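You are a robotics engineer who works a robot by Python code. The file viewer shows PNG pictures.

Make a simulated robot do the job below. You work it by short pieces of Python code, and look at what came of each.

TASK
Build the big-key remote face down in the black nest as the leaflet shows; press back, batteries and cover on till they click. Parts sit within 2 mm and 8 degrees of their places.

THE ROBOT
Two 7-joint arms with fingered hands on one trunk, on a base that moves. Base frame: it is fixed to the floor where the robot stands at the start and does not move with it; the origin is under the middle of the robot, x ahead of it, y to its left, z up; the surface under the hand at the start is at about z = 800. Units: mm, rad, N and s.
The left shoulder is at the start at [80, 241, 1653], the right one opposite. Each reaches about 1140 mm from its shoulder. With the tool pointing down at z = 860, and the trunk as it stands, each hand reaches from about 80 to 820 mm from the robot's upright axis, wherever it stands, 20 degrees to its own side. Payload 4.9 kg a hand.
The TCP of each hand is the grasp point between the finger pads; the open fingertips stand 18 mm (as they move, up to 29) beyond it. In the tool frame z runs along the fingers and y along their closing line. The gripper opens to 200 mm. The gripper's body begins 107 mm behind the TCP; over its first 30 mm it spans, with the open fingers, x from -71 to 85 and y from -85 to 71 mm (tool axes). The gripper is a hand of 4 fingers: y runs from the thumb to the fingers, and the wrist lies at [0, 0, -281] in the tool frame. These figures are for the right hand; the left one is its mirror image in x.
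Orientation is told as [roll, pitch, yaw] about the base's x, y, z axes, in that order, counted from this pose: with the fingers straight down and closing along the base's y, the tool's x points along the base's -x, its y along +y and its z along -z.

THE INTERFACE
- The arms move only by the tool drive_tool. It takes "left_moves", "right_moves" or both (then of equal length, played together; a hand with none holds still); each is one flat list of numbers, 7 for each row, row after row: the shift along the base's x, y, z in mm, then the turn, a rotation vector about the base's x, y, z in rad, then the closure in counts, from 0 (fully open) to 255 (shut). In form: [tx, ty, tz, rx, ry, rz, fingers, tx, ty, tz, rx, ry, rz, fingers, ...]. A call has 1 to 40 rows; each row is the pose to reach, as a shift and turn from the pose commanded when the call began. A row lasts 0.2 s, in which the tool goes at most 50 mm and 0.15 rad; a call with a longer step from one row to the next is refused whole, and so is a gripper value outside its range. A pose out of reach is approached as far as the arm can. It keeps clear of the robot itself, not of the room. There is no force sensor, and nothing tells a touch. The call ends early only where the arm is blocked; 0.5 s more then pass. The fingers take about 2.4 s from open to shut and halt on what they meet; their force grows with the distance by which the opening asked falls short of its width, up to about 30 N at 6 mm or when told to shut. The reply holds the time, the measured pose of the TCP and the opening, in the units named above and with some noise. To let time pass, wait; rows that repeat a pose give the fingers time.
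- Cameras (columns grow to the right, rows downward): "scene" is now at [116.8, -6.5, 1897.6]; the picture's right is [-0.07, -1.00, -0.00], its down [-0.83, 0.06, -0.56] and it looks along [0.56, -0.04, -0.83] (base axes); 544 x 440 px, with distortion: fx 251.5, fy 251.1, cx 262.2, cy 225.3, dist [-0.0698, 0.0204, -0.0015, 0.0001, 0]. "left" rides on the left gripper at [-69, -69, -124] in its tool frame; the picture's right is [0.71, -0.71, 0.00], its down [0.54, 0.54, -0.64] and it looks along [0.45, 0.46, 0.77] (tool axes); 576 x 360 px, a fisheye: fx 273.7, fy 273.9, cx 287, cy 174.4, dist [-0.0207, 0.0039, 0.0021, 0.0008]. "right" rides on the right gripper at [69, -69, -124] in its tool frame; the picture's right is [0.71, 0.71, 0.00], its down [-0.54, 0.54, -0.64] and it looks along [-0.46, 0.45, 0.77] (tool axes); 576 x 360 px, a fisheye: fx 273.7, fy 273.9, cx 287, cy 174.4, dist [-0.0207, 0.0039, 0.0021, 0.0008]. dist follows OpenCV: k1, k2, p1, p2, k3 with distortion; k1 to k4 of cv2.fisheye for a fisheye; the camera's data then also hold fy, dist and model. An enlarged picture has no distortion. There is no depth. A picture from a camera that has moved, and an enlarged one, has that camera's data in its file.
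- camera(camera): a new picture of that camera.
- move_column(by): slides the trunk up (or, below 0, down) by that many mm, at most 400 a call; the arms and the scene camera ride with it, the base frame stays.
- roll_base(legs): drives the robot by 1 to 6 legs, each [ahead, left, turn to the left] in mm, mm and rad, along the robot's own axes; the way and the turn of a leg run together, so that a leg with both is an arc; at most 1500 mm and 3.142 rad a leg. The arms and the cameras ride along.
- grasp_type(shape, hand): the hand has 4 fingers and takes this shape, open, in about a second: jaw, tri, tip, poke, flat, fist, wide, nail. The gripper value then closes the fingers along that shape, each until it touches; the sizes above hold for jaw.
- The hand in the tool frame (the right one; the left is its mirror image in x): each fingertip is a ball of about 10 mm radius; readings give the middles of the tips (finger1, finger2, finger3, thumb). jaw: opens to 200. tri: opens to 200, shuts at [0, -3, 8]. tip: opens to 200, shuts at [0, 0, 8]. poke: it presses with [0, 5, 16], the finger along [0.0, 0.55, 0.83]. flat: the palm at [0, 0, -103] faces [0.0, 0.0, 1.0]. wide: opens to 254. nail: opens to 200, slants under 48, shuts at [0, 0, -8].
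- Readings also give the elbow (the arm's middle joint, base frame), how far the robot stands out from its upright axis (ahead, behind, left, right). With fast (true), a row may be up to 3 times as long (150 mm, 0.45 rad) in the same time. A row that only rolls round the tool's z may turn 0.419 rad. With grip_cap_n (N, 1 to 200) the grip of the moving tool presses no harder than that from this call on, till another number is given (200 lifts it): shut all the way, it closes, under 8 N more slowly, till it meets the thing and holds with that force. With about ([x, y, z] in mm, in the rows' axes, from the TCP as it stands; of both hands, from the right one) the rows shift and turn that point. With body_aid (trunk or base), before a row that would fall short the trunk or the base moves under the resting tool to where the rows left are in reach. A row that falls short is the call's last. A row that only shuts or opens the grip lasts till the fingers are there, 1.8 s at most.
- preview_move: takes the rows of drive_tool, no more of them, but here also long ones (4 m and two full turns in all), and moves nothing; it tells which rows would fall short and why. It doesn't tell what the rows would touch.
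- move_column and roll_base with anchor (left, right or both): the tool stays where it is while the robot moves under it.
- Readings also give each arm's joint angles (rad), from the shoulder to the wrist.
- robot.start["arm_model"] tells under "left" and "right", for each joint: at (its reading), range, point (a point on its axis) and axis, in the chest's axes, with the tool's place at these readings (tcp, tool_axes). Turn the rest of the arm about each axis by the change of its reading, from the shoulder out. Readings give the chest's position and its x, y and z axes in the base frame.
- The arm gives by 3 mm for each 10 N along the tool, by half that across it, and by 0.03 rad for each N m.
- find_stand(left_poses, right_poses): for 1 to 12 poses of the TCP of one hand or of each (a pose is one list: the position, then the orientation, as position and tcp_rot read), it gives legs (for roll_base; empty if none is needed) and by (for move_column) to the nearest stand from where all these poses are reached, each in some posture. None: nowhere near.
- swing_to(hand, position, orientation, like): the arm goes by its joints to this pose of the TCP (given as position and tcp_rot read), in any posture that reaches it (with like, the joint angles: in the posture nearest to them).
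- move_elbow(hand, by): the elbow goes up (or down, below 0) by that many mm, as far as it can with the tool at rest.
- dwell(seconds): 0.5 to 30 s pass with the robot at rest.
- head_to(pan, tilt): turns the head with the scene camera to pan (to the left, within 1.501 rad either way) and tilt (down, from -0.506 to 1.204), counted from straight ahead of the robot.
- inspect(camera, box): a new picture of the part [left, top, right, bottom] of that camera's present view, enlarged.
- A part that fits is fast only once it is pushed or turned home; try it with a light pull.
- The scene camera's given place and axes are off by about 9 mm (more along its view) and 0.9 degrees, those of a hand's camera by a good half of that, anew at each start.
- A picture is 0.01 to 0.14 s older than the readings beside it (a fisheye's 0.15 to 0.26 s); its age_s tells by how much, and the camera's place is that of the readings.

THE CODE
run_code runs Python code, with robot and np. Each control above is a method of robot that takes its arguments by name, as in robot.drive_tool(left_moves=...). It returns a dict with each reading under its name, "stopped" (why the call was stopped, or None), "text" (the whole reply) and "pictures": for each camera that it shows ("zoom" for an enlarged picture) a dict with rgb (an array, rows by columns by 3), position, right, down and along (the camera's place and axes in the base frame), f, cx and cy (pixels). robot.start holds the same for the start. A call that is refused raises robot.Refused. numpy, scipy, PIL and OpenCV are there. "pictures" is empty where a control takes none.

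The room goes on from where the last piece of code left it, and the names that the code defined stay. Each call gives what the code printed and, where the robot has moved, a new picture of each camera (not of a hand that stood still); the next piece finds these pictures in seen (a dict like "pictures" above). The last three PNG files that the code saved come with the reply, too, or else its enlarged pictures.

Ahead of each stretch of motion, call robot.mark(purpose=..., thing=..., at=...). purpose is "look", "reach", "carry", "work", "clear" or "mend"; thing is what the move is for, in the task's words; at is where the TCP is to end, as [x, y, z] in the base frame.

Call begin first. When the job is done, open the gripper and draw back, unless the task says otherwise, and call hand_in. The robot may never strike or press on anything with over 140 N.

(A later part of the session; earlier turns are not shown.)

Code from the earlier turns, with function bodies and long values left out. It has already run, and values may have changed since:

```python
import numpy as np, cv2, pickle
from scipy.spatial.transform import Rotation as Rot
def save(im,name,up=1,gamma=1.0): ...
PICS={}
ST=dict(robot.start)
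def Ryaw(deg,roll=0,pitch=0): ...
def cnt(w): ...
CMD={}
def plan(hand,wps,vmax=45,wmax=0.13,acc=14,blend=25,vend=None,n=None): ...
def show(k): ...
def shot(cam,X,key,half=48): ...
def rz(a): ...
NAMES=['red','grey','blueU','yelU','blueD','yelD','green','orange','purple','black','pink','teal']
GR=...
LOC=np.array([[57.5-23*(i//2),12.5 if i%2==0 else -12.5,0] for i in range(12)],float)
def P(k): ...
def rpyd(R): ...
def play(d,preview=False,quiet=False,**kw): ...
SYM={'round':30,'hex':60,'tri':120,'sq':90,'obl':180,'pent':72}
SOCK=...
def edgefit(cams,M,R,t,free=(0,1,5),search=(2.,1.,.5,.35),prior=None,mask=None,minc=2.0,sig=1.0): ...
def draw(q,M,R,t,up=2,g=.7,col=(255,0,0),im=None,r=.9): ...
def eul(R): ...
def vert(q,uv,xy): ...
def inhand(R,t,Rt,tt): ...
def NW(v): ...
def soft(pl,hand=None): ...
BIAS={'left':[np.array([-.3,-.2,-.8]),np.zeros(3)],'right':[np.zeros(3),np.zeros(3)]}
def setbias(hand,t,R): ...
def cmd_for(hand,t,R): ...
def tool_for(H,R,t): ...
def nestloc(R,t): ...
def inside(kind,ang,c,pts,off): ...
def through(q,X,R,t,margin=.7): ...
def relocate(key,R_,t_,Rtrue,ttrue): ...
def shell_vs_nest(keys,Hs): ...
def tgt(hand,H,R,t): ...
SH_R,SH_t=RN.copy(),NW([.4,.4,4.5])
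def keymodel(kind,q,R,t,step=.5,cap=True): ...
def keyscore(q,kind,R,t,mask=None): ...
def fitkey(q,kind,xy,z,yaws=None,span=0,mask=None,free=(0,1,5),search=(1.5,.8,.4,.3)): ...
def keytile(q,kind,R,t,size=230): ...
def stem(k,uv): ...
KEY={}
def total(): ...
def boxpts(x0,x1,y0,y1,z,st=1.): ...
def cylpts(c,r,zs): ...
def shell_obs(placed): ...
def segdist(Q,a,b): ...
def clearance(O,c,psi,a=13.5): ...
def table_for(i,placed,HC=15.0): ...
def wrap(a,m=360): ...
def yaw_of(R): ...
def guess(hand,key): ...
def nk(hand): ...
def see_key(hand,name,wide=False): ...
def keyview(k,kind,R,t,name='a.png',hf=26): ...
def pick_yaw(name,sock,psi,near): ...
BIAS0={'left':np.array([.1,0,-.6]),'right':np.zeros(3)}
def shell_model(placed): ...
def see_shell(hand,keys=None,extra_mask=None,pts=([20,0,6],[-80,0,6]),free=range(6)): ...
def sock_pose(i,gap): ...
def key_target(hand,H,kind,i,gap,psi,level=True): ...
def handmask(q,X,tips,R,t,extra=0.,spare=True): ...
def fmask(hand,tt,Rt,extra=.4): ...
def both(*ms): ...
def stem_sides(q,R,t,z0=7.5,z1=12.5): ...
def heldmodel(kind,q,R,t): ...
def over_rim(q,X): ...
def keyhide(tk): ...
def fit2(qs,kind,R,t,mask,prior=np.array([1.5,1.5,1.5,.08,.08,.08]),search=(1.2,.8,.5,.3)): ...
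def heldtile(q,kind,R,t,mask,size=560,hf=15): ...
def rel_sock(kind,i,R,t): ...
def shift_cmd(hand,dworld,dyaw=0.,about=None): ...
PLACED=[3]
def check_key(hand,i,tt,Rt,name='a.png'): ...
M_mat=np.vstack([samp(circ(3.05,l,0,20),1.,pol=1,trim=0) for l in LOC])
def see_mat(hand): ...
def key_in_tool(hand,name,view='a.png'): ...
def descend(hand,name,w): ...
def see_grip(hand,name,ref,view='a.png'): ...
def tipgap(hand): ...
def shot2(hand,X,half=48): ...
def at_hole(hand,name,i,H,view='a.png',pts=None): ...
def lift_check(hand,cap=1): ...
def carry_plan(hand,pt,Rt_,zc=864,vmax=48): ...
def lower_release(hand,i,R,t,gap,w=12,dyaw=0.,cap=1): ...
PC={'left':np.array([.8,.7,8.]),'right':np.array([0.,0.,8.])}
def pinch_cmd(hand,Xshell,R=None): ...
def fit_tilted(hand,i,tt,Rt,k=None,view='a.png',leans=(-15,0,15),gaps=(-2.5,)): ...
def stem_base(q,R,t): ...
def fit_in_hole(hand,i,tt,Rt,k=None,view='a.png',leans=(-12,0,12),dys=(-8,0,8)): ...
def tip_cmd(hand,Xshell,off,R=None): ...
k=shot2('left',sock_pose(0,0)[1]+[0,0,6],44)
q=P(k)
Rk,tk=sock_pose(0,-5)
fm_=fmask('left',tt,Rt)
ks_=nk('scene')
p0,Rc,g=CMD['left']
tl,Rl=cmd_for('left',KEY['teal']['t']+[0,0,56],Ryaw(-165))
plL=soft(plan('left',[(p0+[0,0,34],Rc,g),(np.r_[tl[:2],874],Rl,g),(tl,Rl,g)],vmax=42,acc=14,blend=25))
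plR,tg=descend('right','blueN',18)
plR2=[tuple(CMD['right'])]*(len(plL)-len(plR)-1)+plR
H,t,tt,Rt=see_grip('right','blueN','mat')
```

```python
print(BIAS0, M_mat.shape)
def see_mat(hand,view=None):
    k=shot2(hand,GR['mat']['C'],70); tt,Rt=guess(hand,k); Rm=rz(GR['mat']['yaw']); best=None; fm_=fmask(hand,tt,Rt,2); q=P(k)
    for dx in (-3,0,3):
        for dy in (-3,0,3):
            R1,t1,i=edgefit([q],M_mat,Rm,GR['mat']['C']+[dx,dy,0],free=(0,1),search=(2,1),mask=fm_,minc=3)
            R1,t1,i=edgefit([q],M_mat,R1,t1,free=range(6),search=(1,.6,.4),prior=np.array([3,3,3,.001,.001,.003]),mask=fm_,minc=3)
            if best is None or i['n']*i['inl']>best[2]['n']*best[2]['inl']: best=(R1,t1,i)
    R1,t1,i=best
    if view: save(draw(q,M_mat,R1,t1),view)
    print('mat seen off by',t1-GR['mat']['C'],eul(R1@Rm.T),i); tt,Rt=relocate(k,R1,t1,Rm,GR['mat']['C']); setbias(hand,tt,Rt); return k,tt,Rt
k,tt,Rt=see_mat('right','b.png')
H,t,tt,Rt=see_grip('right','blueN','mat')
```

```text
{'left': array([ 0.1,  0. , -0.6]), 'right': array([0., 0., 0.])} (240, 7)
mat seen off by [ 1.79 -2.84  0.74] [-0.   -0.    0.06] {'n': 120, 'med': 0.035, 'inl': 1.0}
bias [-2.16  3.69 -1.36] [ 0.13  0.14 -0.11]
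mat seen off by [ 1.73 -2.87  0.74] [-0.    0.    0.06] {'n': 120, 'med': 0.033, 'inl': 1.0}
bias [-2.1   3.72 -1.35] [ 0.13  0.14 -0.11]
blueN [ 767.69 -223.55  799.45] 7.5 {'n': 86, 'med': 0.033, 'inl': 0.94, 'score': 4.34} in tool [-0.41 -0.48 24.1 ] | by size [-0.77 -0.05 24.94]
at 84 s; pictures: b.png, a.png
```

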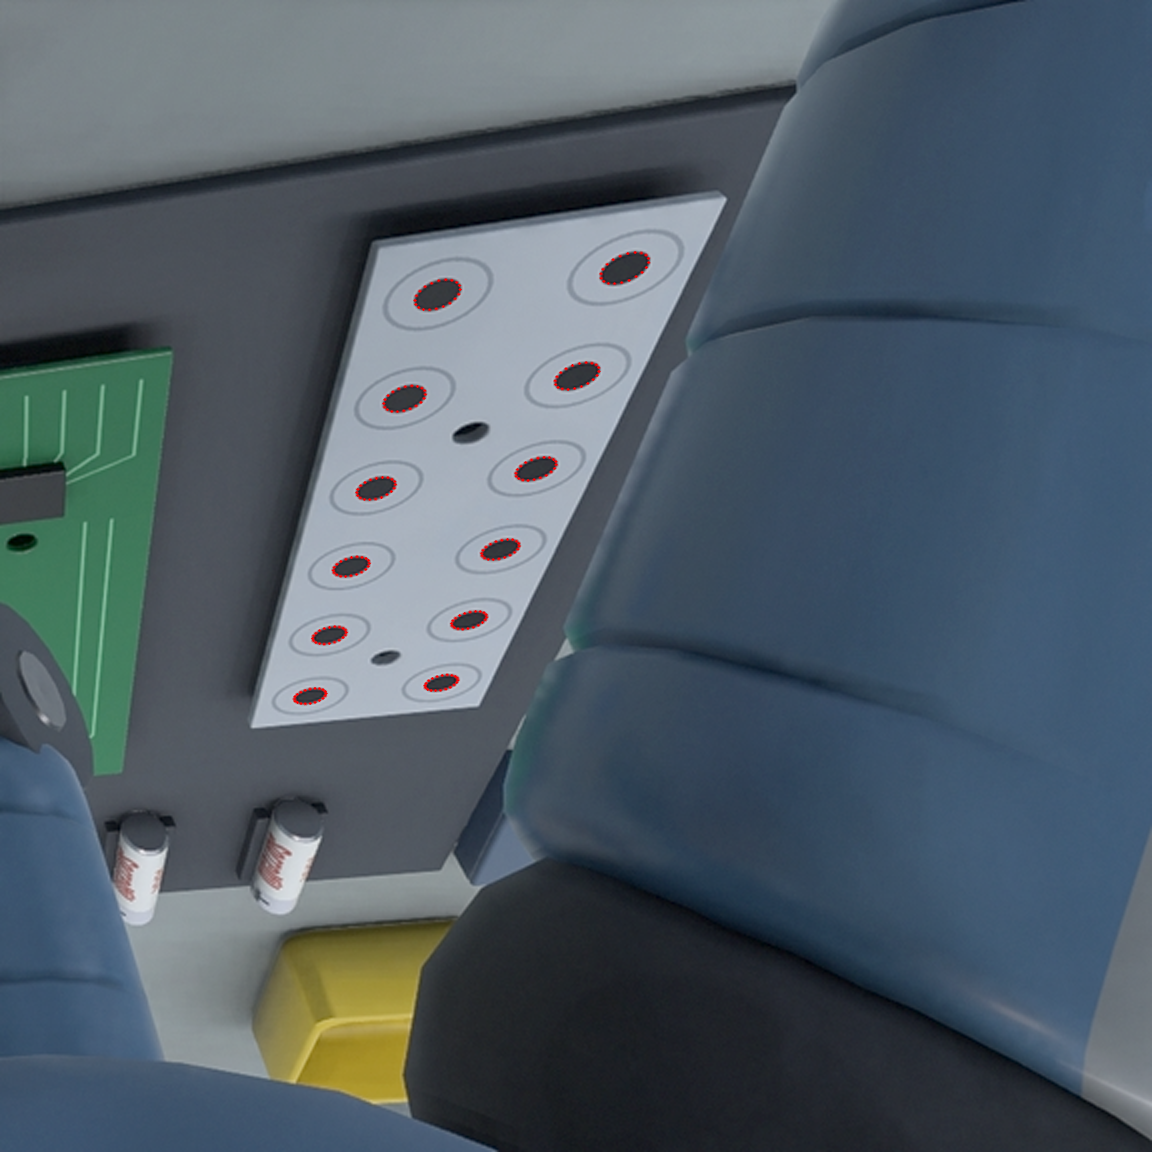

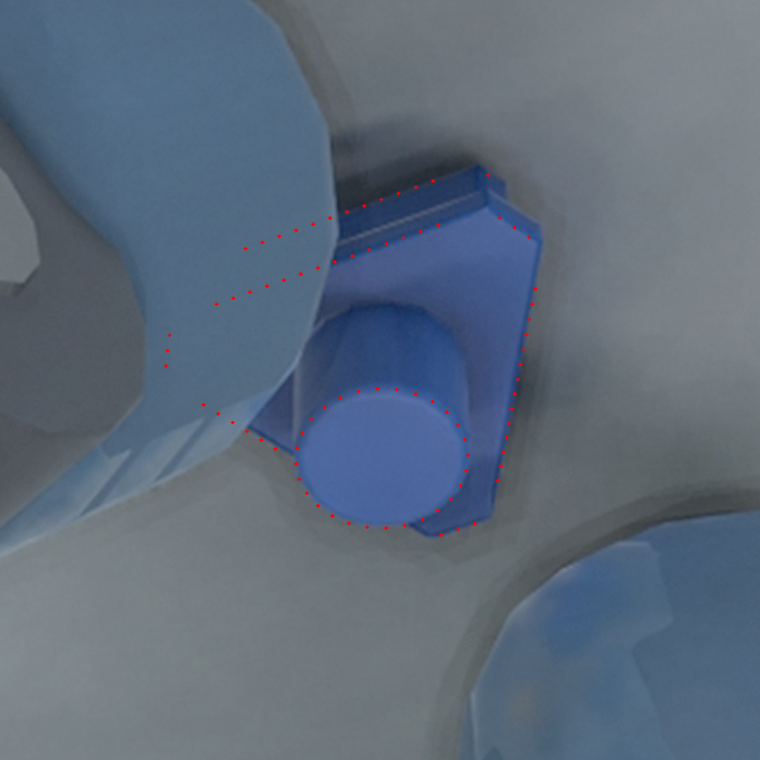

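```python
WANT={'left':np.array([.5,.4,23.7]),'right':np.array([-.4,.4,23.7])}
def pinch(hand,name,H,Rt,cap=1):
    p0,Rc,g=CMD[hand]; d=Rt@(H[1]-WANT[hand]); tg=p0+d; print('centring by',d)
    robot.mark(purpose='reach',thing=name+' key',at=[float(x) for x in tg])
    rows=[(tg,Rc,g)]*(0 if np.linalg.norm(d)<.45 else 1 if np.linalg.norm(d)<2 else 2)+[(tg,Rc,255)]
    play({hand:rows},grip_cap_n=cap); print('gap',round(tipgap(hand),1))
KEY['blueN'].update(t=t.copy(),yaw=7.5)
pinch('right','blue',H,Rt)
H,t,tt,Rt=see_grip('right','blueN','mat')
```

```text
centring by [-0.76 -0.44 -0.4 ]
right t 85.7 pos [ 768.1 -226.7  823.3] err [-1.21  0.47 -1.2 ] rpy [  0.06   0.17 -60.5 ] rerr [ 0.18  0.03 -0.04] w 1.3 q [1.583, 0.792, -2.389, 1.997, 0.52, -1.384, 0.361] chestz 1552.5
  tips [[144.2, -0.2, -11.2], [-0.1, 12.1, 8.6], [-143.6, -0.4, -10.8], [-0.4, -10.8, 9.6]]
gap 22.9
mat seen off by [ 1.42 -2.73  0.1 ] [-0.   0.   0.1] {'n': 120, 'med': 0.036, 'inl': 1.0}
bias [-2.33  3.7  -0.55] [ 0.14  0.07 -0.11]
blueN [ 768.5  -223.1   799.45] 7.4 {'n': 28, 'med': 0.014, 'inl': 0.89, 'score': 3.91} in tool [-0.5   1.51 24.5 ] | by size [-0.23  1.17 23.85]
at 86 s; pictures: scene, right, a.png
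```

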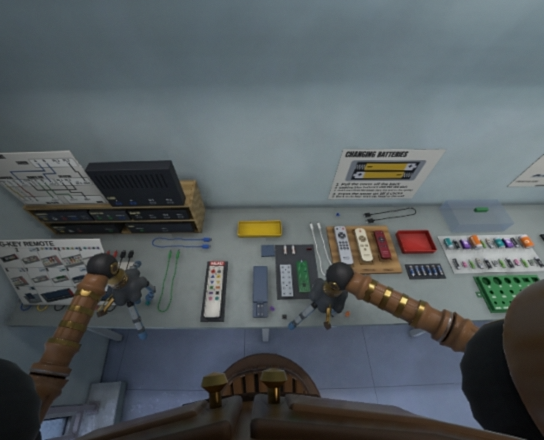

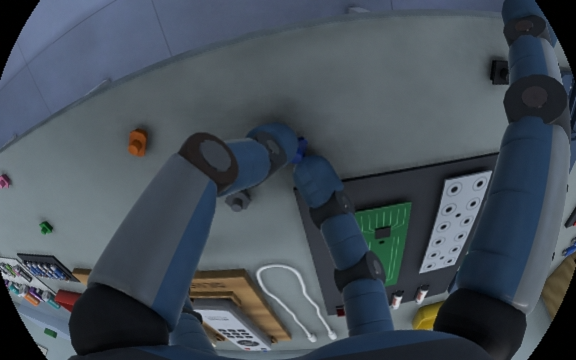

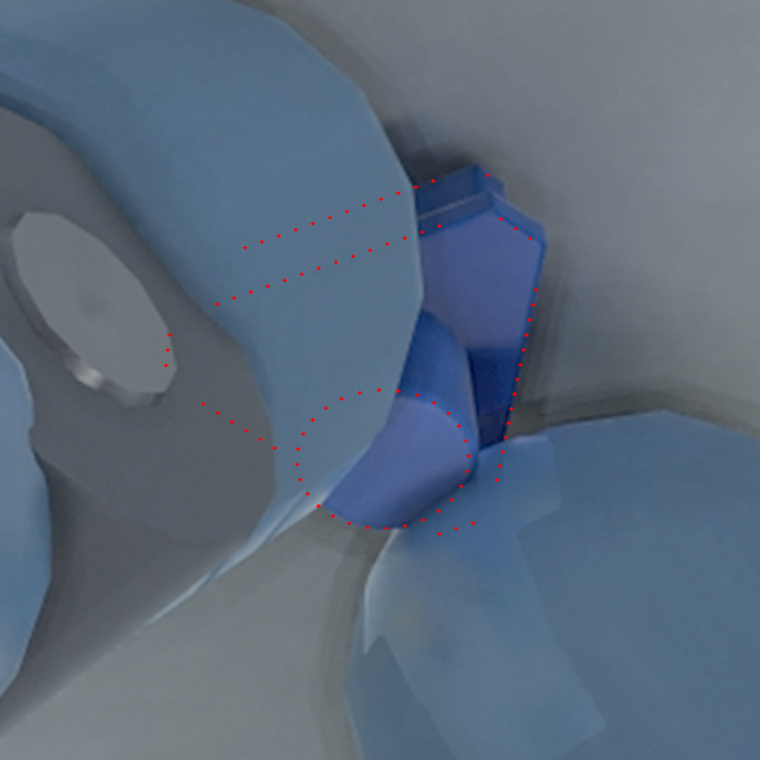

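```python
Hb=H
robot.mark(purpose='carry',thing='blue key',at=[float(x) for x in NW(LOC[2]+[0,0,32])])
lift_check('right'); show('right'); print(ST['right_fingertips'])
k=shot2('right',CMD['right'][0]+BIAS['right'][0]-[0,0,17],44); tt,Rt=guess('right',k); q=P(k)
save(heldtile(q,'tri',Rt@Hb[0],tt+Rt@Hb[1],fmask('right',tt,Rt),760,18),'a.png')
```

```text
lifted t 86.8 gap 22.9
right t 86.8 pos [ 768.3 -225.1  835.8] err [-1.01  2.07 -0.7 ] rpy [ -0.06   0.17 -60.5 ] rerr [ 0.12  0.13 -0.04] w 1.3 q [1.581, 0.801, -2.381, 2.025, 0.529, -1.407, 0.368] chestz 1552.5
[[141.9, 0.1, -10.1], [-0.1, 12.1, 8.6], [-141.4, -0.2, -9.8], [-0.4, -10.8, 9.6]]
at 87 s; pictures: scene, right, a.png
```

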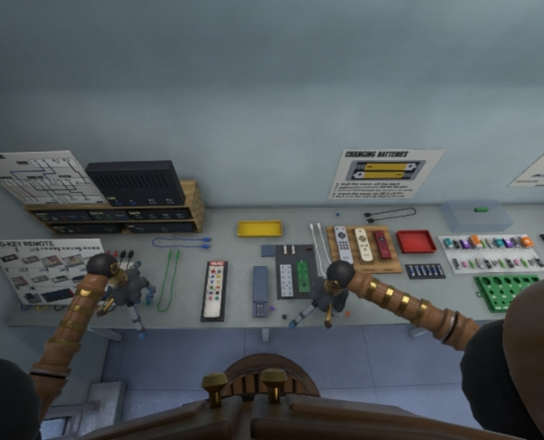

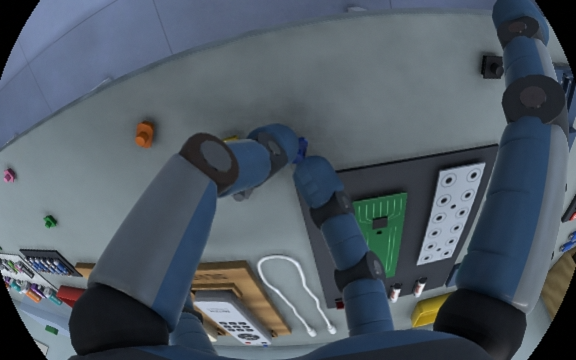

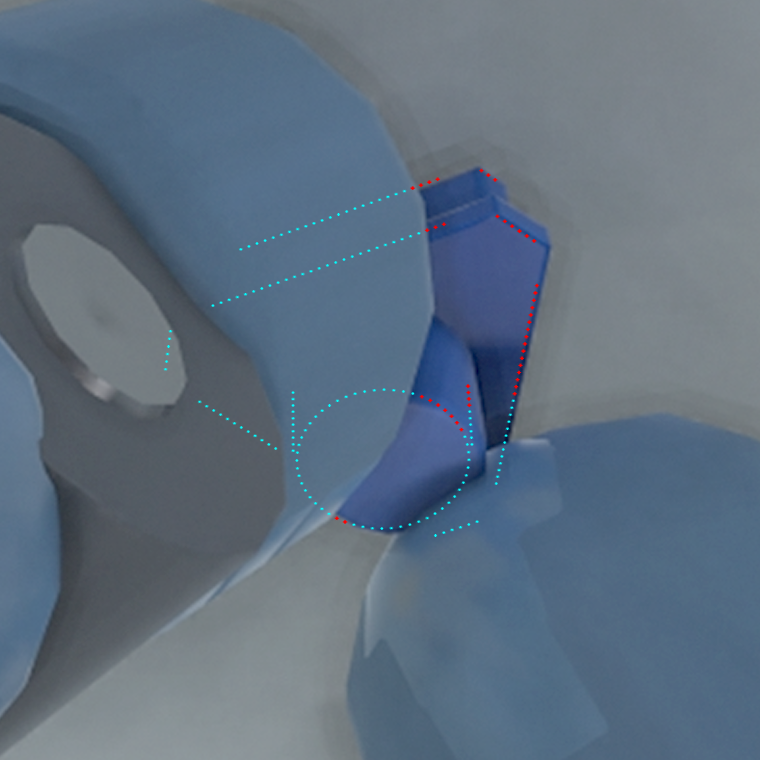

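```python
def at_hole(hand,name,i,H,view='a.png',pts=None):
    kind=KEY[name]['kind']; tk0=CMD[hand][0]+BIAS[hand][0]+CMD[hand][1]@H[1]
    k=shot2(hand,tk0+[0,0,7],40); ks=[shot2(hand,NW(p_),85) for p_ in (pts or [[30,0,6],[-45,0,6]])]
    tt,Rt=guess(hand,k); fm_=both(fmask(hand,tt,Rt),keyhide(tk0)); Ms=shell_model(PLACED); qs=[P(k_) for k_ in ks]; best=None
    for dx in (-2.5,0,2.5):
        for dy in (-2.5,0,2.5):
            R1,t1,inf=edgefit(qs,Ms,SH_R,SH_t+[dx,dy,0],free=(0,1),search=(2,1),mask=fm_,minc=3)
            if best is None or inf['n']*inf['inl']>best[2]['n']*best[2]['inl']: best=(R1,t1,inf)
    R1,t1,inf=edgefit(qs,Ms,best[0],best[1],free=range(6),search=(1.5,1,.7,.35),prior=np.array([2,2,2,.003,.003,.006]),mask=fm_,minc=3)
    print('shell seen off by',t1-SH_t,eul(R1@SH_R.T),inf); tt,Rt=relocate(k,R1,t1,SH_R,SH_t); setbias(hand,tt,Rt)
    q=P(k); m=both(fmask(hand,tt,Rt,-.3),over_rim); R0_,t0_=Rt@H[0],tt+Rt@H[1]; res=[]
    top=t0_+R0_@[0,0,13.]
    for lx,ly,dy in [(0,0,0),(5,0,0),(-5,0,0),(0,5,0),(0,-5,0),(0,0,5),(0,0,-5)]:
        D=Rot.from_rotvec(Rt@np.radians([lx,ly,dy])).as_matrix(); Ra=D@R0_; ta=top-Ra@[0,0,13.]
        try: R,t,inf=fit2([q],kind,Ra,ta,m,prior=np.array([.5,.5,.2,.06,.06,.08]),search=(.8,.5,.3)); res.append((inf['n']*inf['inl'],R,t,inf))
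        except Exception as e: pass
    res.sort(key=lambda x:-x[0])
    for r_ in res[:3]: print(r_[3],'in tool',inhand(r_[1],r_[2],Rt,tt)[1],end=' '); rel_sock(kind,i,r_[1],r_[2])
    print('as gripped',H[1],end=' '); rel_sock(kind,i,R0_,t0_)
    _,R,t,inf=res[0]; save(heldtile(q,kind,R,t,m,900,17),view)
    return inhand(R,t,Rt,tt),R,t,tt,Rt,k
pt,Rt_=key_target('right',Hb,'tri',2,7,-68,level=False); print(pt,rpyd(Rt_))
pl=carry_plan('right',pt,Rt_); print(len(pl)); txt=play({'right':pl},preview=True); print(txt)
if txt.startswith('every row is in reach'):
    play({'right':pl},grip_cap_n=1)
    Hb2,R,t,tt,Rt,k=at_hole('right','blueN',2,Hb)
```

```text
[920.83 195.56 847.99] [  0.03  -0.15 -71.08]
15
every row is in reach
right fingertips at the last pose, as now bent (base frame): [[874.0, 331.0, 857.0], [932.0, 201.0, 838.0], [966.0, 63.0, 858.0], [910.0, 193.0, 838.0]]
right t 91.1 pos [919.5 196.5 845.3] err [-1.33  0.94 -2.69] rpy [ -0.17  -0.23 -71.28] rerr [-0.14  0.16 -0.2 ] w 1.3 q [-0.03, 0.63, -1.276, 1.26, 0.6, -1.489, 0.86] chestz 1552.7
  tips [[141.9, 0.1, -10.1], [-0.1, 12.1, 8.6], [-141.8, -0.5, -9.6], [-0.4, -10.8, 9.6]]
shell seen off by [ 2.31 -4.81  0.15] [-0.1  -0.1   0.14] {'n': 600, 'med': 0.038, 'inl': 0.93}
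bias [-2.41  5.59 -1.29] [-0.04  0.25 -0.35]
{'n': 50, 'med': 0.019, 'inl': 0.94} in tool [-0.8   1.55 24.43] key vs hole: xyz [-0.09  1.53  6.33] yaw 0.6 lean [3.54 3.43]
{'n': 49, 'med': 0.02, 'inl': 0.94} in tool [-0.81  1.58 24.47] key vs hole: xyz [-0.07  1.53  6.28] yaw 0.8 lean [3.61 3.45]
{'n': 51, 'med': 0.021, 'inl': 0.9} in tool [-0.82  1.62 24.47] key vs hole: xyz [-0.02  1.53  6.28] yaw 0.8 lean [3.17 3.29]
as gripped [-0.5   1.51 24.5 ] key vs hole: xyz [-0.25  1.79  6.25] yaw -0.2 lean [0.11 0.33]
at 91 s; pictures: scene, right, a.png
```

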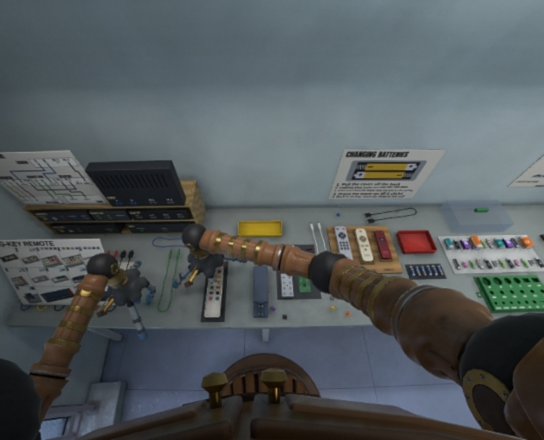

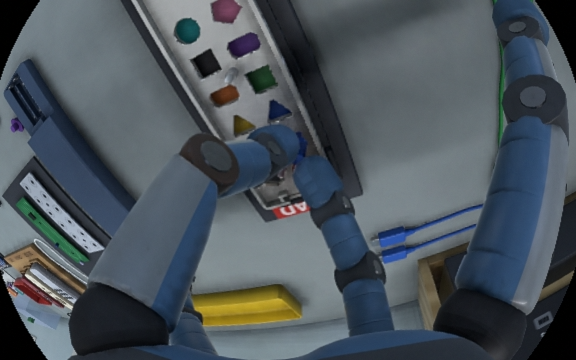

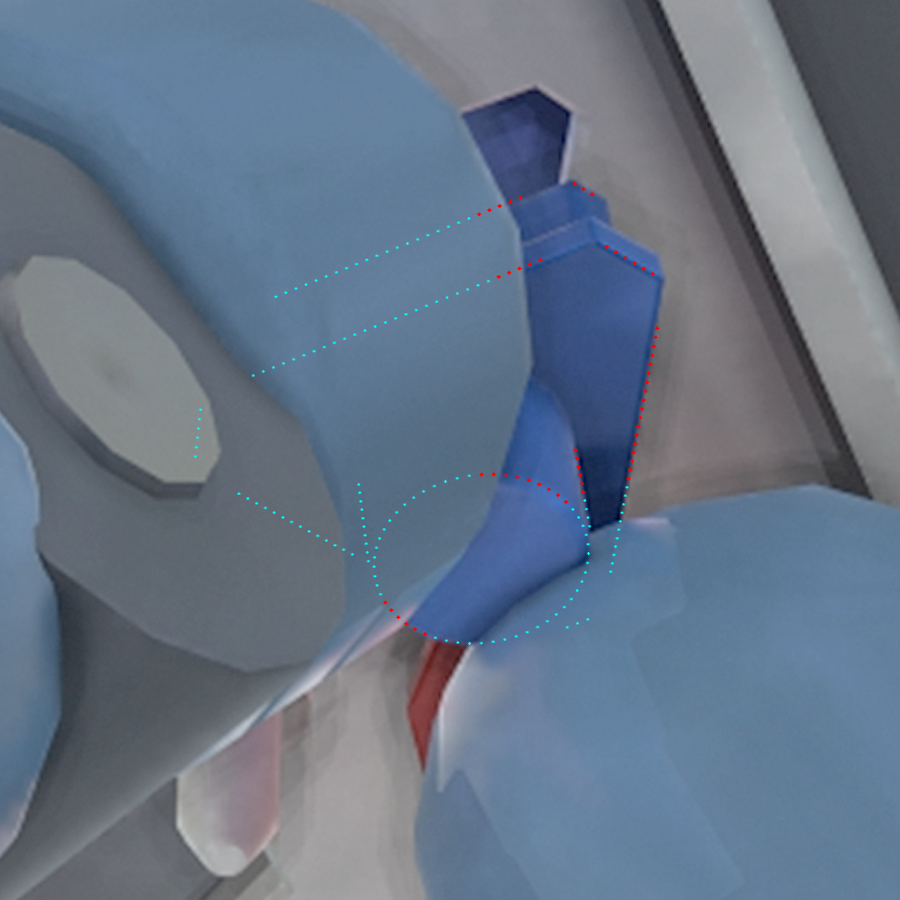

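```python
def key_move(hand,i,R,t,gap,lf=.8,off=(0,0)):
    kind=SOCK[i][0]; Rk,tk=sock_pose(i,gap); tk=tk+SH_R@np.r_[off,0]
    z=R[:,2]; ax=np.cross(z,SH_R[:,2]); D=Rot.from_rotvec(lf*ax).as_matrix()
    dy=-wrap(eul(SH_R.T@D@R)[2]-SOCK[i][1],SYM[kind]); D=rz(np.radians(dy))@D
    p0,Rc,g=CMD[hand]; tt_=p0+BIAS[hand][0]
    return tk+D@(tt_-t)-BIAS[hand][0], D@Rc
def to_mouth(hand,i,R,t,gap=1.2,lf=.8,cap=1):
    p1,R1=key_move(hand,i,R,t,gap,lf); p0=CMD[hand][0]; mid=np.r_[p1[:2],p1[2]+.4*(p0[2]-p1[2])]
    play({hand:soft(plan(hand,[(mid,R1,255),(p1,None,255)],vmax=6,wmax=.06,acc=4,blend=2))},grip_cap_n=cap,quiet=True); print('t',ST['clock'],'gap',round(tipgap(hand),1),'rpy',rpyd(R1))
robot.mark(purpose='carry',thing='blue key',at=[float(x) for x in CMD['right'][0]-[0,0,9]])
to_mouth('right',2,R,t)
Hb3,R,t,tt,Rt,k=at_hole('right','blueN',2,Hb2)
```

```text
t 92.2 gap 22.9 rpy [  3.68   1.32 -71.79]
shell seen off by [ 2.27 -3.72  0.3 ] [-0.09 -0.14  0.13] {'n': 548, 'med': 0.04, 'inl': 0.97}
bias [-2.55  4.91 -0.99] [ 0.06  0.2  -0.1 ]
{'n': 51, 'med': 0.017, 'inl': 0.88} in tool [-0.52  1.27 24.33] key vs hole: xyz [-0.45 -0.48  1.6 ] yaw 1.4 lean [ 2.47 -0.02]
{'n': 52, 'med': 0.024, 'inl': 0.85} in tool [-0.51  1.26 24.3 ] key vs hole: xyz [-0.47 -0.48  1.63] yaw 1.4 lean [ 2.47 -0.06]
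{'n': 52, 'med': 0.022, 'inl': 0.85} in tool [-0.51  1.31 24.35] key vs hole: xyz [-0.42 -0.46  1.58] yaw 1.5 lean [ 2.27 -0.28]
as gripped [-0.8   1.55 24.43] key vs hole: xyz [-0.08 -0.64  1.51] yaw 0.2 lean [0.66 0.6 ]
at 92 s; pictures: scene, right, a.png
```

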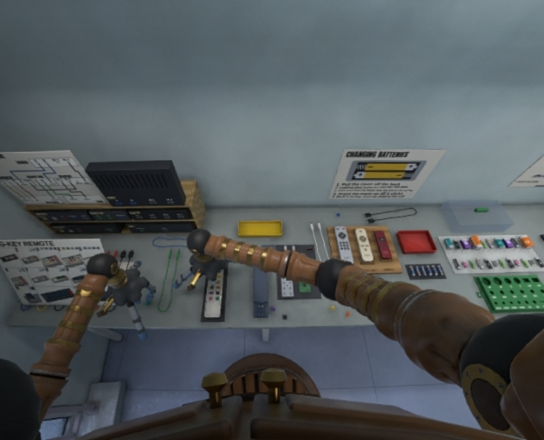

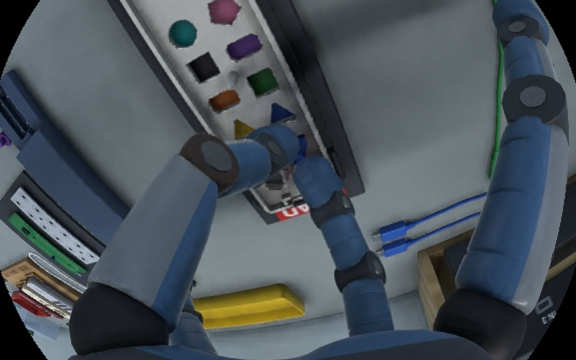

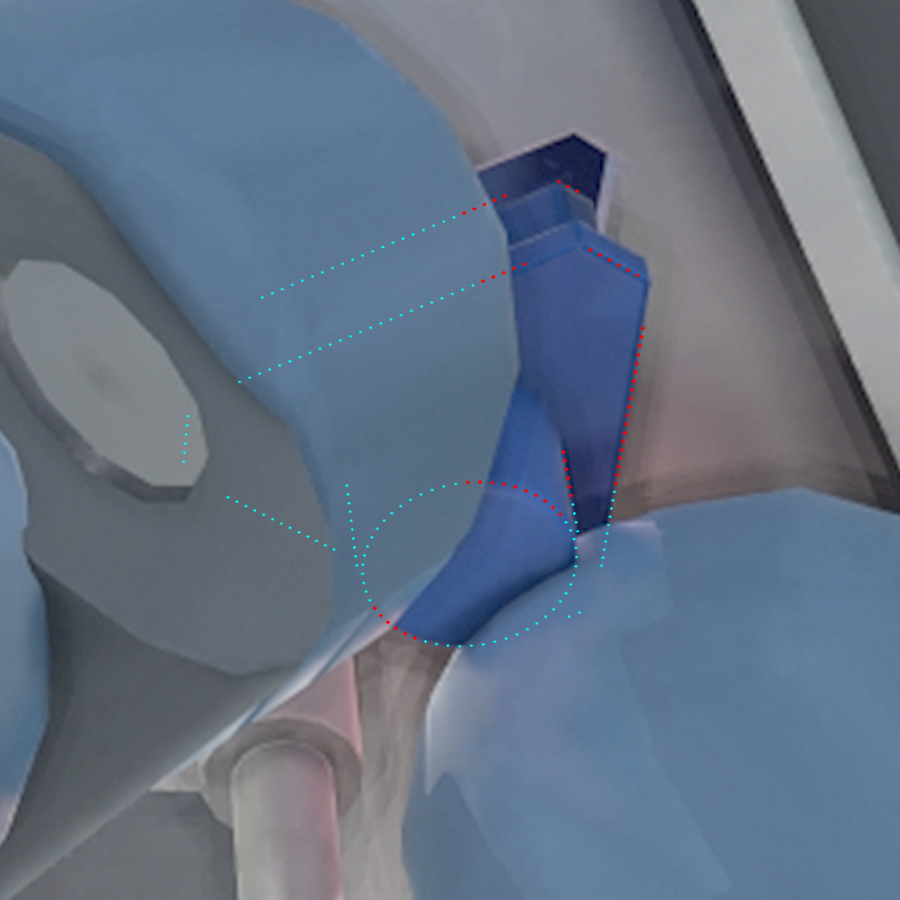

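```python
print(table_for(2,PLACED,16.3))
print(table_for(1,PLACED+[2],16.0))
```

```text
{-135: np.float64(6.5), -130: np.float64(6.5), -125: np.float64(6.5), -120: np.float64(6.5), -115: np.float64(6.5), -110: np.float64(6.5), -105: np.float64(6.5), -100: np.float64(4.5), -95: np.float64(2.0), -90: np.float64(0.5), -85: np.float64(0.5), -80: np.float64(0.0), -75: np.float64(-0.5), -70: np.float64(-1.0), -65: np.float64(-2.0), -60: np.float64(-3.0), -55: np.float64(-2.0), -50: np.float64(-1.5), -45: np.float64(-0.5), 45: np.float64(6.5), 50: np.float64(6.5), 55: np.float64(6.5), 60: np.float64(6.5), 65: np.float64(6.5), 70: np.float64(6.5), 75: np.float64(6.5), 80: np.float64(4.5), 85: np.float64(2.0), 90: np.float64(1.0), 95: np.float64(1.0), 100: np.float64(1.5), 105: np.float64(0.5), 110: np.float64(-1.0), 115: np.float64(-2.0), 120: np.float64(-3.0), 125: np.float64(-2.0), 130: np.float64(1.0), 135: np.float64(3.0)}
{-135: np.float64(6.5), -130: np.float64(6.5), -125: np.float64(6.5), -120: np.float64(6.5), -115: np.float64(6.5), -110: np.float64(6.5), -105: np.float64(6.5), -100: np.float64(4.5), -95: np.float64(3.0), -90: np.float64(3.0), -85: np.float64(3.0), -80: np.float64(3.0), -75: np.float64(3.0), -70: np.float64(3.0), -65: np.float64(3.0), -60: np.float64(3.0), -55: np.float64(2.5), -50: np.float64(0.0), -45: np.float64(2.5), 45: np.float64(6.5), 50: np.float64(6.5), 55: np.float64(6.5), 60: np.float64(6.5), 65: np.float64(6.5), 70: np.float64(6.5), 75: np.float64(6.5), 80: np.float64(4.5), 85: np.float64(3.0), 90: np.float64(3.5), 95: np.float64(3.0), 100: np.float64(3.0), 105: np.float64(3.0), 110: np.float64(0.5), 115: np.float64(0.5), 120: np.float64(0.5), 125: np.float64(0.0), 130: np.float64(-0.5), 135: np.float64(-0.5)}
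at 92 s; pictures: none, as the robot has not moved
```

```python
def insert_release(hand,i,t,gap,w=11,cap=1,up=14,wend=16):
    Rk,tk=sock_pose(i,gap); p0,Rc,g=CMD[hand]; d=tk-t; p1=p0+d; lat=np.r_[d[:2],0]
    n=max(2,int(np.ceil(-d[2]/1.6)))
    play({hand:[(p0+lat+[0,0,d[2]*f],Rc,255) for f in np.linspace(.15,1,n+1)]},grip_cap_n=cap,quiet=True); gp=tipgap(hand); T_=ST[hand+'_fingertips']
    print('before release t',ST['clock'],'gap',round(gp,1),T_[1],T_[3])
    robot.mark(purpose='clear',thing=NAMES[i]+' key',at=[float(x) for x in p1+[0,0,up]])
    play({hand:[(p1,Rc,cnt(w)),(p1+[0,0,2],Rc,cnt(w)),(p1+[0,0,up*.5],Rc,cnt(wend)),(p1+[0,0,up*.9],Rc,cnt(wend)),(p1+[0,0,up],Rc,cnt(wend)),(p1+[0,0,up],Rc,cnt(wend))]},grip_cap_n=200)
def verify(hand,i,view='a.png'):
    if i not in PLACED: PLACED.append(i)
    ks=[shot2(hand,NW(p_),85) for p_ in [[30,0,6],[-45,0,6]]]; b0=BIAS0[hand].copy(); BIAS0[hand]=2*BIAS[hand][0]*[1,1,.5]
    ks,tt,Rt=see_shell(hand,keys=ks,pts=[]); BIAS0[hand]=b0
    R,t,k=fit_in_hole(hand,i,tt,Rt,view=view,leans=(0,),dys=(-4,0,4)); return tt,Rt,R,t
insert_release('right',2,t+SH_R@np.array([.1,0,0]),-1.8,w=9)
tt,Rt,R,t=verify('right',2)
```

```text
before release t 93.2 gap 22.9 [-0.1, 12.1, 8.6] [-0.4, -10.8, 9.6]
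right t 95.3 pos [919.  194.4 852.8] err [-0.93  0.96 -0.53] rpy [  3.67   1.32 -71.79] rerr [-0.01  0.02  0.  ] w 14.6 q [0.04, 0.585, -1.302, 1.351, 0.527, -1.471, 0.874] chestz 1552.7
  tips [[147.2, -0.1, -14.0], [-0.2, 17.3, 9.4], [-147.1, 0.3, -14.3], [0.8, -18.5, 8.7]]
shell seen off by [-0.79  0.98 -0.27] [-0.09 -0.08  0.09] {'n': 584, 'med': 0.04, 'inl': 0.97}
bias [-2.21  4.66 -0.51] [ 0.09  0.13 -0.09]
{'n': 138, 'med': 0.023, 'inl': 0.95} key vs hole: xyz [ 0.41  0.18 -5.49] yaw -0.7 lean [-0.81  0.56]
{'n': 139, 'med': 0.025, 'inl': 0.94} key vs hole: xyz [ 0.39  0.18 -5.47] yaw -0.7 lean [-0.76  0.56]
{'n': 139, 'med': 0.023, 'inl': 0.94} key vs hole: xyz [ 0.35  0.19 -5.41] yaw -0.7 lean [-0.74  0.58]
at 95 s; pictures: scene, right, a.png
```

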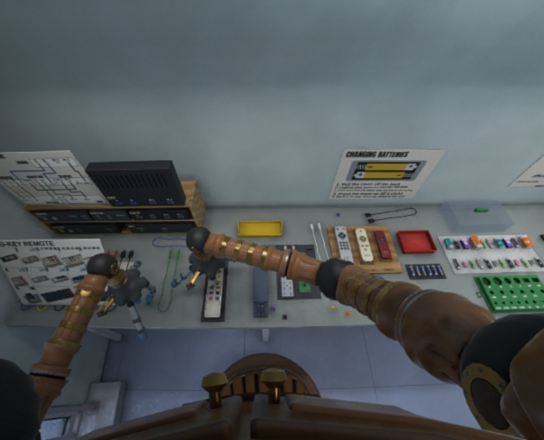

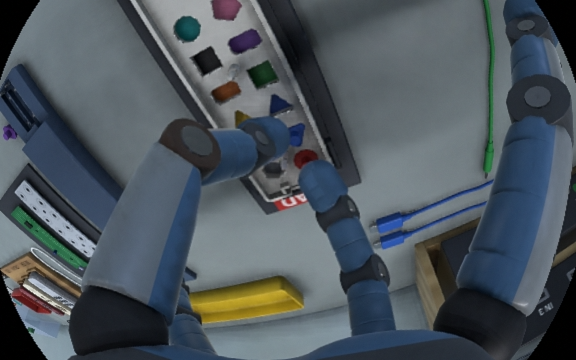

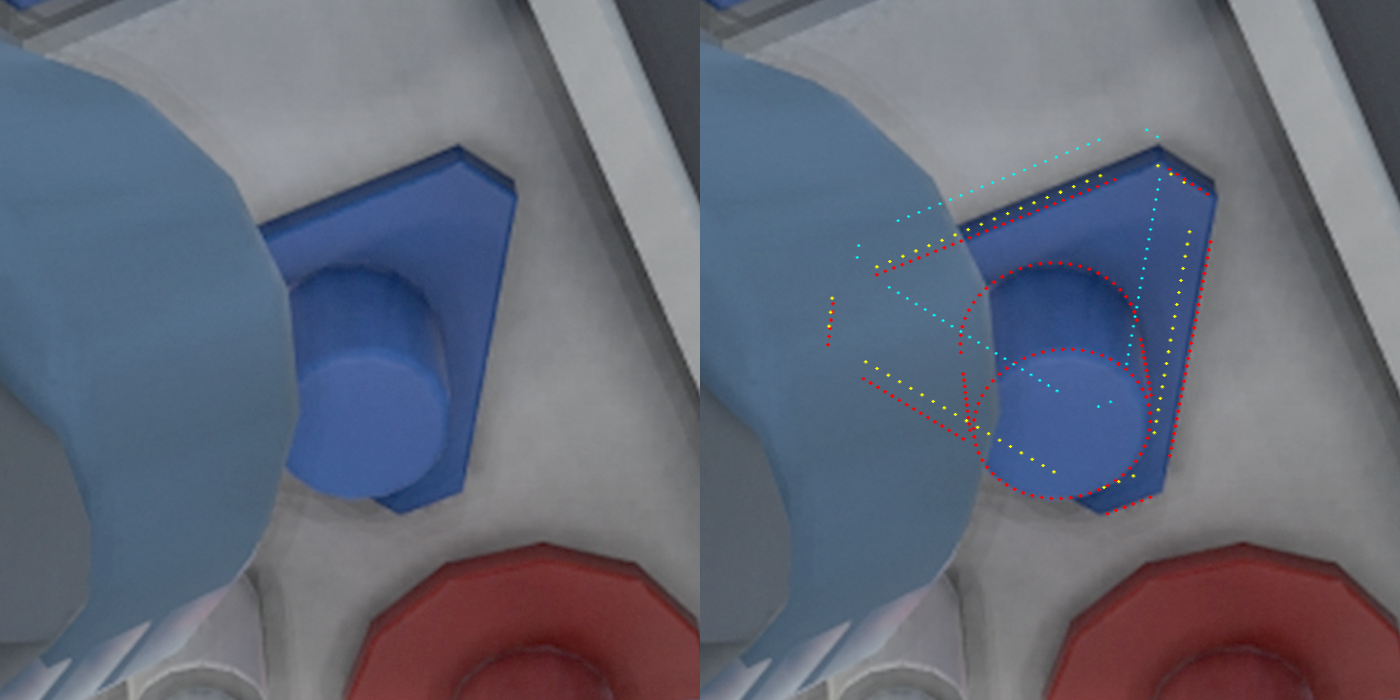

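```python
R,t,k=fit_in_hole('right',0,tt,Rt,leans=(0,),dys=(-10,0,10))
for psi in (-50,115,130): print(psi,pick_yaw('grey',1,psi,-55+0*psi))
```

```text
{'n': 91, 'med': 0.024, 'inl': 0.9} key vs hole: xyz [ 0.03  0.01 -5.01] yaw -10.6 lean [-3.17  1.45]
{'n': 91, 'med': 0.024, 'inl': 0.9} key vs hole: xyz [ 0.02  0.01 -5.01] yaw -10.5 lean [-3.18  1.39]
{'n': 89, 'med': 0.025, 'inl': 0.9} key vs hole: xyz [ 0.02 -0.   -5.02] yaw -10.9 lean [-3.08  1.48]
-50 -31.27790579496979
115 -46.2779057949698
130 -31.277905794969797
at 95 s; pictures: a.png
```

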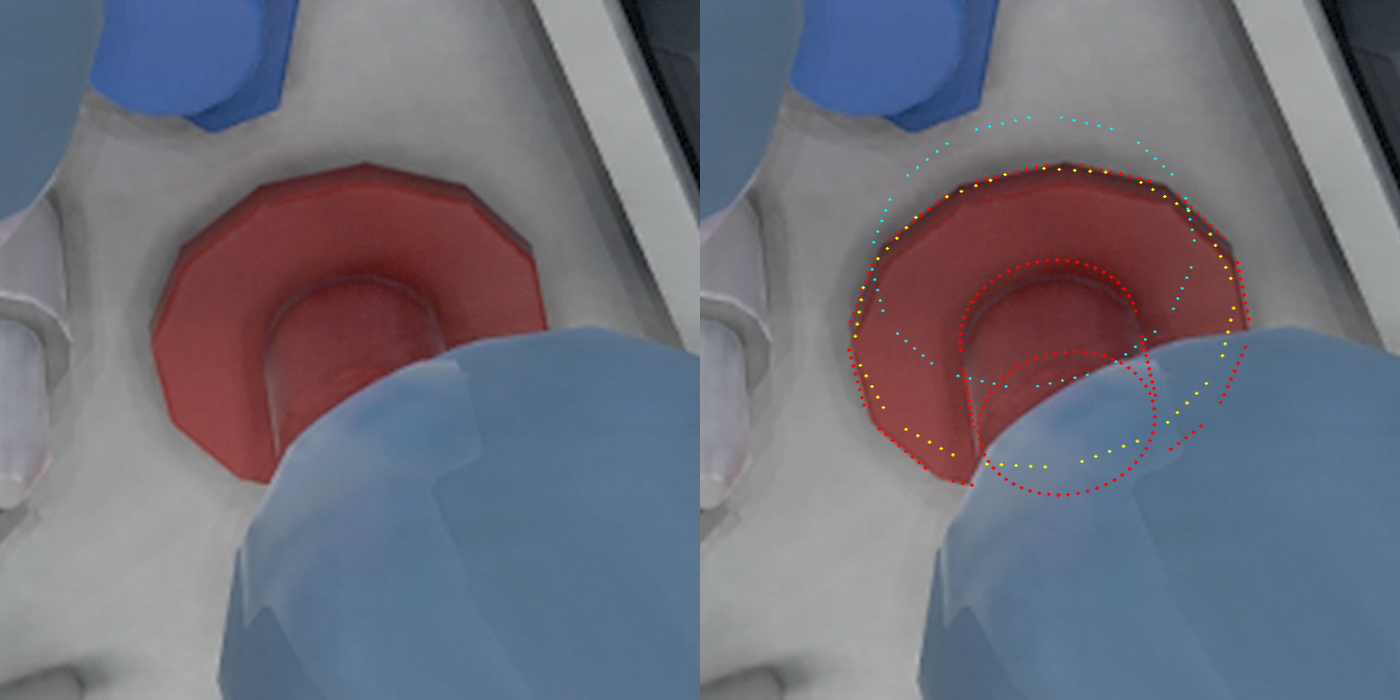

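```python
O=shell_obs([3,2])
for psi in list(range(-160,-60,5))+list(range(20,90,5)):
    print(psi,[np.round(min(clearance(O,LOC[0]+[0,0,z],psi,a)),1) for z,a in ((17.2,10.3),(16.5,11),(16,11.5))],np.round(clearance(O,LOC[0]+[0,0,17.2],psi,10.3),1))
```

```text
-160 [np.float64(-0.4), np.float64(-1.2), np.float64(-1.8)] [ 3.3  6.4 -0.3 -0.4]
-155 [np.float64(-0.5), np.float64(-1.0), np.float64(-1.7)] [ 3.   6.1 -0.1 -0.5]
-150 [np.float64(-0.2), np.float64(-0.8), np.float64(-1.5)] [ 2.3  5.   0.1 -0.2]
-145 [np.float64(-0.4), np.float64(-0.6), np.float64(-1.2)] [ 1.7  3.9  0.3 -0.4]
-140 [np.float64(-0.3), np.float64(-0.2), np.float64(-0.9)] [ 1.2  2.8  0.6 -0.3]
-135 [np.float64(0.4), np.float64(-0.4), np.float64(-0.6)] [0.7 1.6 1.  0.4]
-130 [np.float64(0.3), np.float64(-0.5), np.float64(-1.1)] [0.3 0.5 1.4 1.2]
-125 [np.float64(-0.0), np.float64(-0.9), np.float64(-1.5)] [-0.   0.   1.9  2. ]
-120 [np.float64(-0.3), np.float64(-1.1), np.float64(-1.8)] [-0.3 -0.3  2.4  3. ]
-115 [np.float64(-0.6), np.float64(-1.3), np.float64(-2.0)] [-0.4 -0.6  2.4  3.3]
-110 [np.float64(-0.6), np.float64(-1.5), np.float64(-2.1)] [-0.6 -0.5  2.   2.3]
-105 [np.float64(-0.7), np.float64(-1.6), np.float64(-2.2)] [-0.7 -0.4  1.6  1.7]
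-100 [np.float64(-0.7), np.float64(-1.6), np.float64(-2.2)] [-0.7 -0.2  1.3  1.4]
-95 [np.float64(-0.8), np.float64(-1.7), np.float64(-2.3)] [-0.8 -0.3  1.1  1.7]
-90 [np.float64(-0.8), np.float64(-1.7), np.float64(-2.3)] [-0.8 -0.5  0.6  1.6]
-85 [np.float64(-0.8), np.float64(-1.7), np.float64(-2.3)] [-0.8 -0.6 -0.4  1.7]
-80 [np.float64(-1.3), np.float64(-1.6), np.float64(-2.2)] [-0.7 -0.5 -1.3  1.4]
-75 [np.float64(-2.2), np.float64(-2.5), np.float64(-2.7)] [-0.6 -0.4 -2.2  1.7]
-70 [np.float64(-3.0), np.float64(-3.5), np.float64(-3.7)] [-0.3 -0.2 -3.   1.3]
-65 [np.float64(-3.8), np.float64(-4.4), np.float64(-4.8)] [ 0.1  0.9 -3.8 -0.1]
20 [np.float64(-0.3), np.float64(-1.2), np.float64(-1.8)] [-0.3 -0.2  3.3  6.3]
25 [np.float64(-0.1), np.float64(-1.0), np.float64(-1.7)] [-0.1  0.   3.   6.1]
30 [np.float64(0.1), np.float64(-0.8), np.float64(-1.5)] [0.1 0.1 2.3 5.7]
35 [np.float64(0.3), np.float64(-0.6), np.float64(-1.2)] [0.3 0.4 1.7 4.5]
40 [np.float64(0.6), np.float64(-0.2), np.float64(-0.9)] [0.6 0.9 1.2 3.3]
45 [np.float64(0.7), np.float64(-0.1), np.float64(-0.6)] [1.  1.4 0.7 2. ]
50 [np.float64(0.3), np.float64(-0.5), np.float64(-1.1)] [1.4 2.  0.3 0.9]
55 [np.float64(-0.2), np.float64(-0.9), np.float64(-1.5)] [ 1.9  2.7 -0.  -0.2]
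60 [np.float64(-0.3), np.float64(-1.1), np.float64(-1.8)] [ 2.4  3.6 -0.3 -0.3]
65 [np.float64(-0.5), np.float64(-1.3), np.float64(-2.0)] [ 2.4  3.5 -0.4 -0.5]
70 [np.float64(-0.6), np.float64(-1.5), np.float64(-2.1)] [ 1.9  2.5 -0.6 -0.3]
75 [np.float64(-0.7), np.float64(-1.6), np.float64(-2.2)] [ 1.5  2.  -0.7 -0.6]
80 [np.float64(-0.7), np.float64(-1.6), np.float64(-2.2)] [ 1.2  1.8 -0.7 -0.5]
85 [np.float64(-0.8), np.float64(-1.7), np.float64(-2.3)] [ 1.   2.  -0.8 -0.2]
at 95 s; pictures: none, as the robot has not moved
```

```python
top=Hb3[1]+Hb3[0]@[0,0,13.]; print(top); PC['right']=np.r_[top[:2]*[1,.7],8]
hand='right'; p0,Rc,g=CMD[hand]; Ra=Ryaw(-141.5); c=LOC[0]
BIAS[hand][0]=np.array([-2.4,4.9,-1.0])
a=pinch_cmd(hand,c+[0,0,24],Ra)
robot.mark(purpose='mend',thing='red key',at=[float(x) for x in a-[0,0,8]])
pl=soft(plan(hand,[(p0+[0,0,5],None,g),(a+[0,0,11],Ra,cnt(6)),(a,Ra,cnt(6))],vmax=20,wmax=.14,acc=9,blend=6)); print(len(pl))
play({hand:pl},grip_cap_n=200)
ks=[shot2(hand,NW(p_),85) for p_ in [[30,0,6],[-45,0,6]]]; b0=BIAS0[hand].copy(); BIAS0[hand]=2*BIAS[hand][0]*[1,1,.5]
ks,tt,Rt=see_shell(hand,keys=ks,pts=[]); BIAS0[hand]=b0
print('pinch in shell',SH_R.T@(tt+Rt@PC[hand]-SH_t)-c)
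R,t,k=fit_in_hole(hand,0,tt,Rt,leans=(0,),dys=(-10,))
```

```text
[-0.4   2.59 11.39]
13
right t 98.4 pos [943.6 196.2 844.8] err [-1.03  1.45 -1.94] rpy [   0.06    0.   -141.46] rerr [-0.04 -0.04  0.04] w 7.0 q [-0.157, 0.543, -0.963, 1.196, 0.438, -1.529, 1.927] chestz 1553.2
  tips [[142.5, -0.7, -11.2], [-0.4, 12.6, 8.2], [-145.9, -0.6, -12.8], [0.0, -13.1, 7.8]]
shell seen off by [-1.54 -0.47  0.19] [-0.04 -0.07  0.04] {'n': 197, 'med': 0.02, 'inl': 0.99}
bias [-1.09  6.28 -1.23] [ 0.04  0.08 -0.07]
pinch in shell [ 1.22  1.46 23.77]
{'n': 84, 'med': 0.05, 'inl': 0.77} key vs hole: xyz [ 0.04 -0.01 -4.86] yaw -11.3 lean [1.86 3.8 ]
at 98 s; pictures: scene, right, a.png
```

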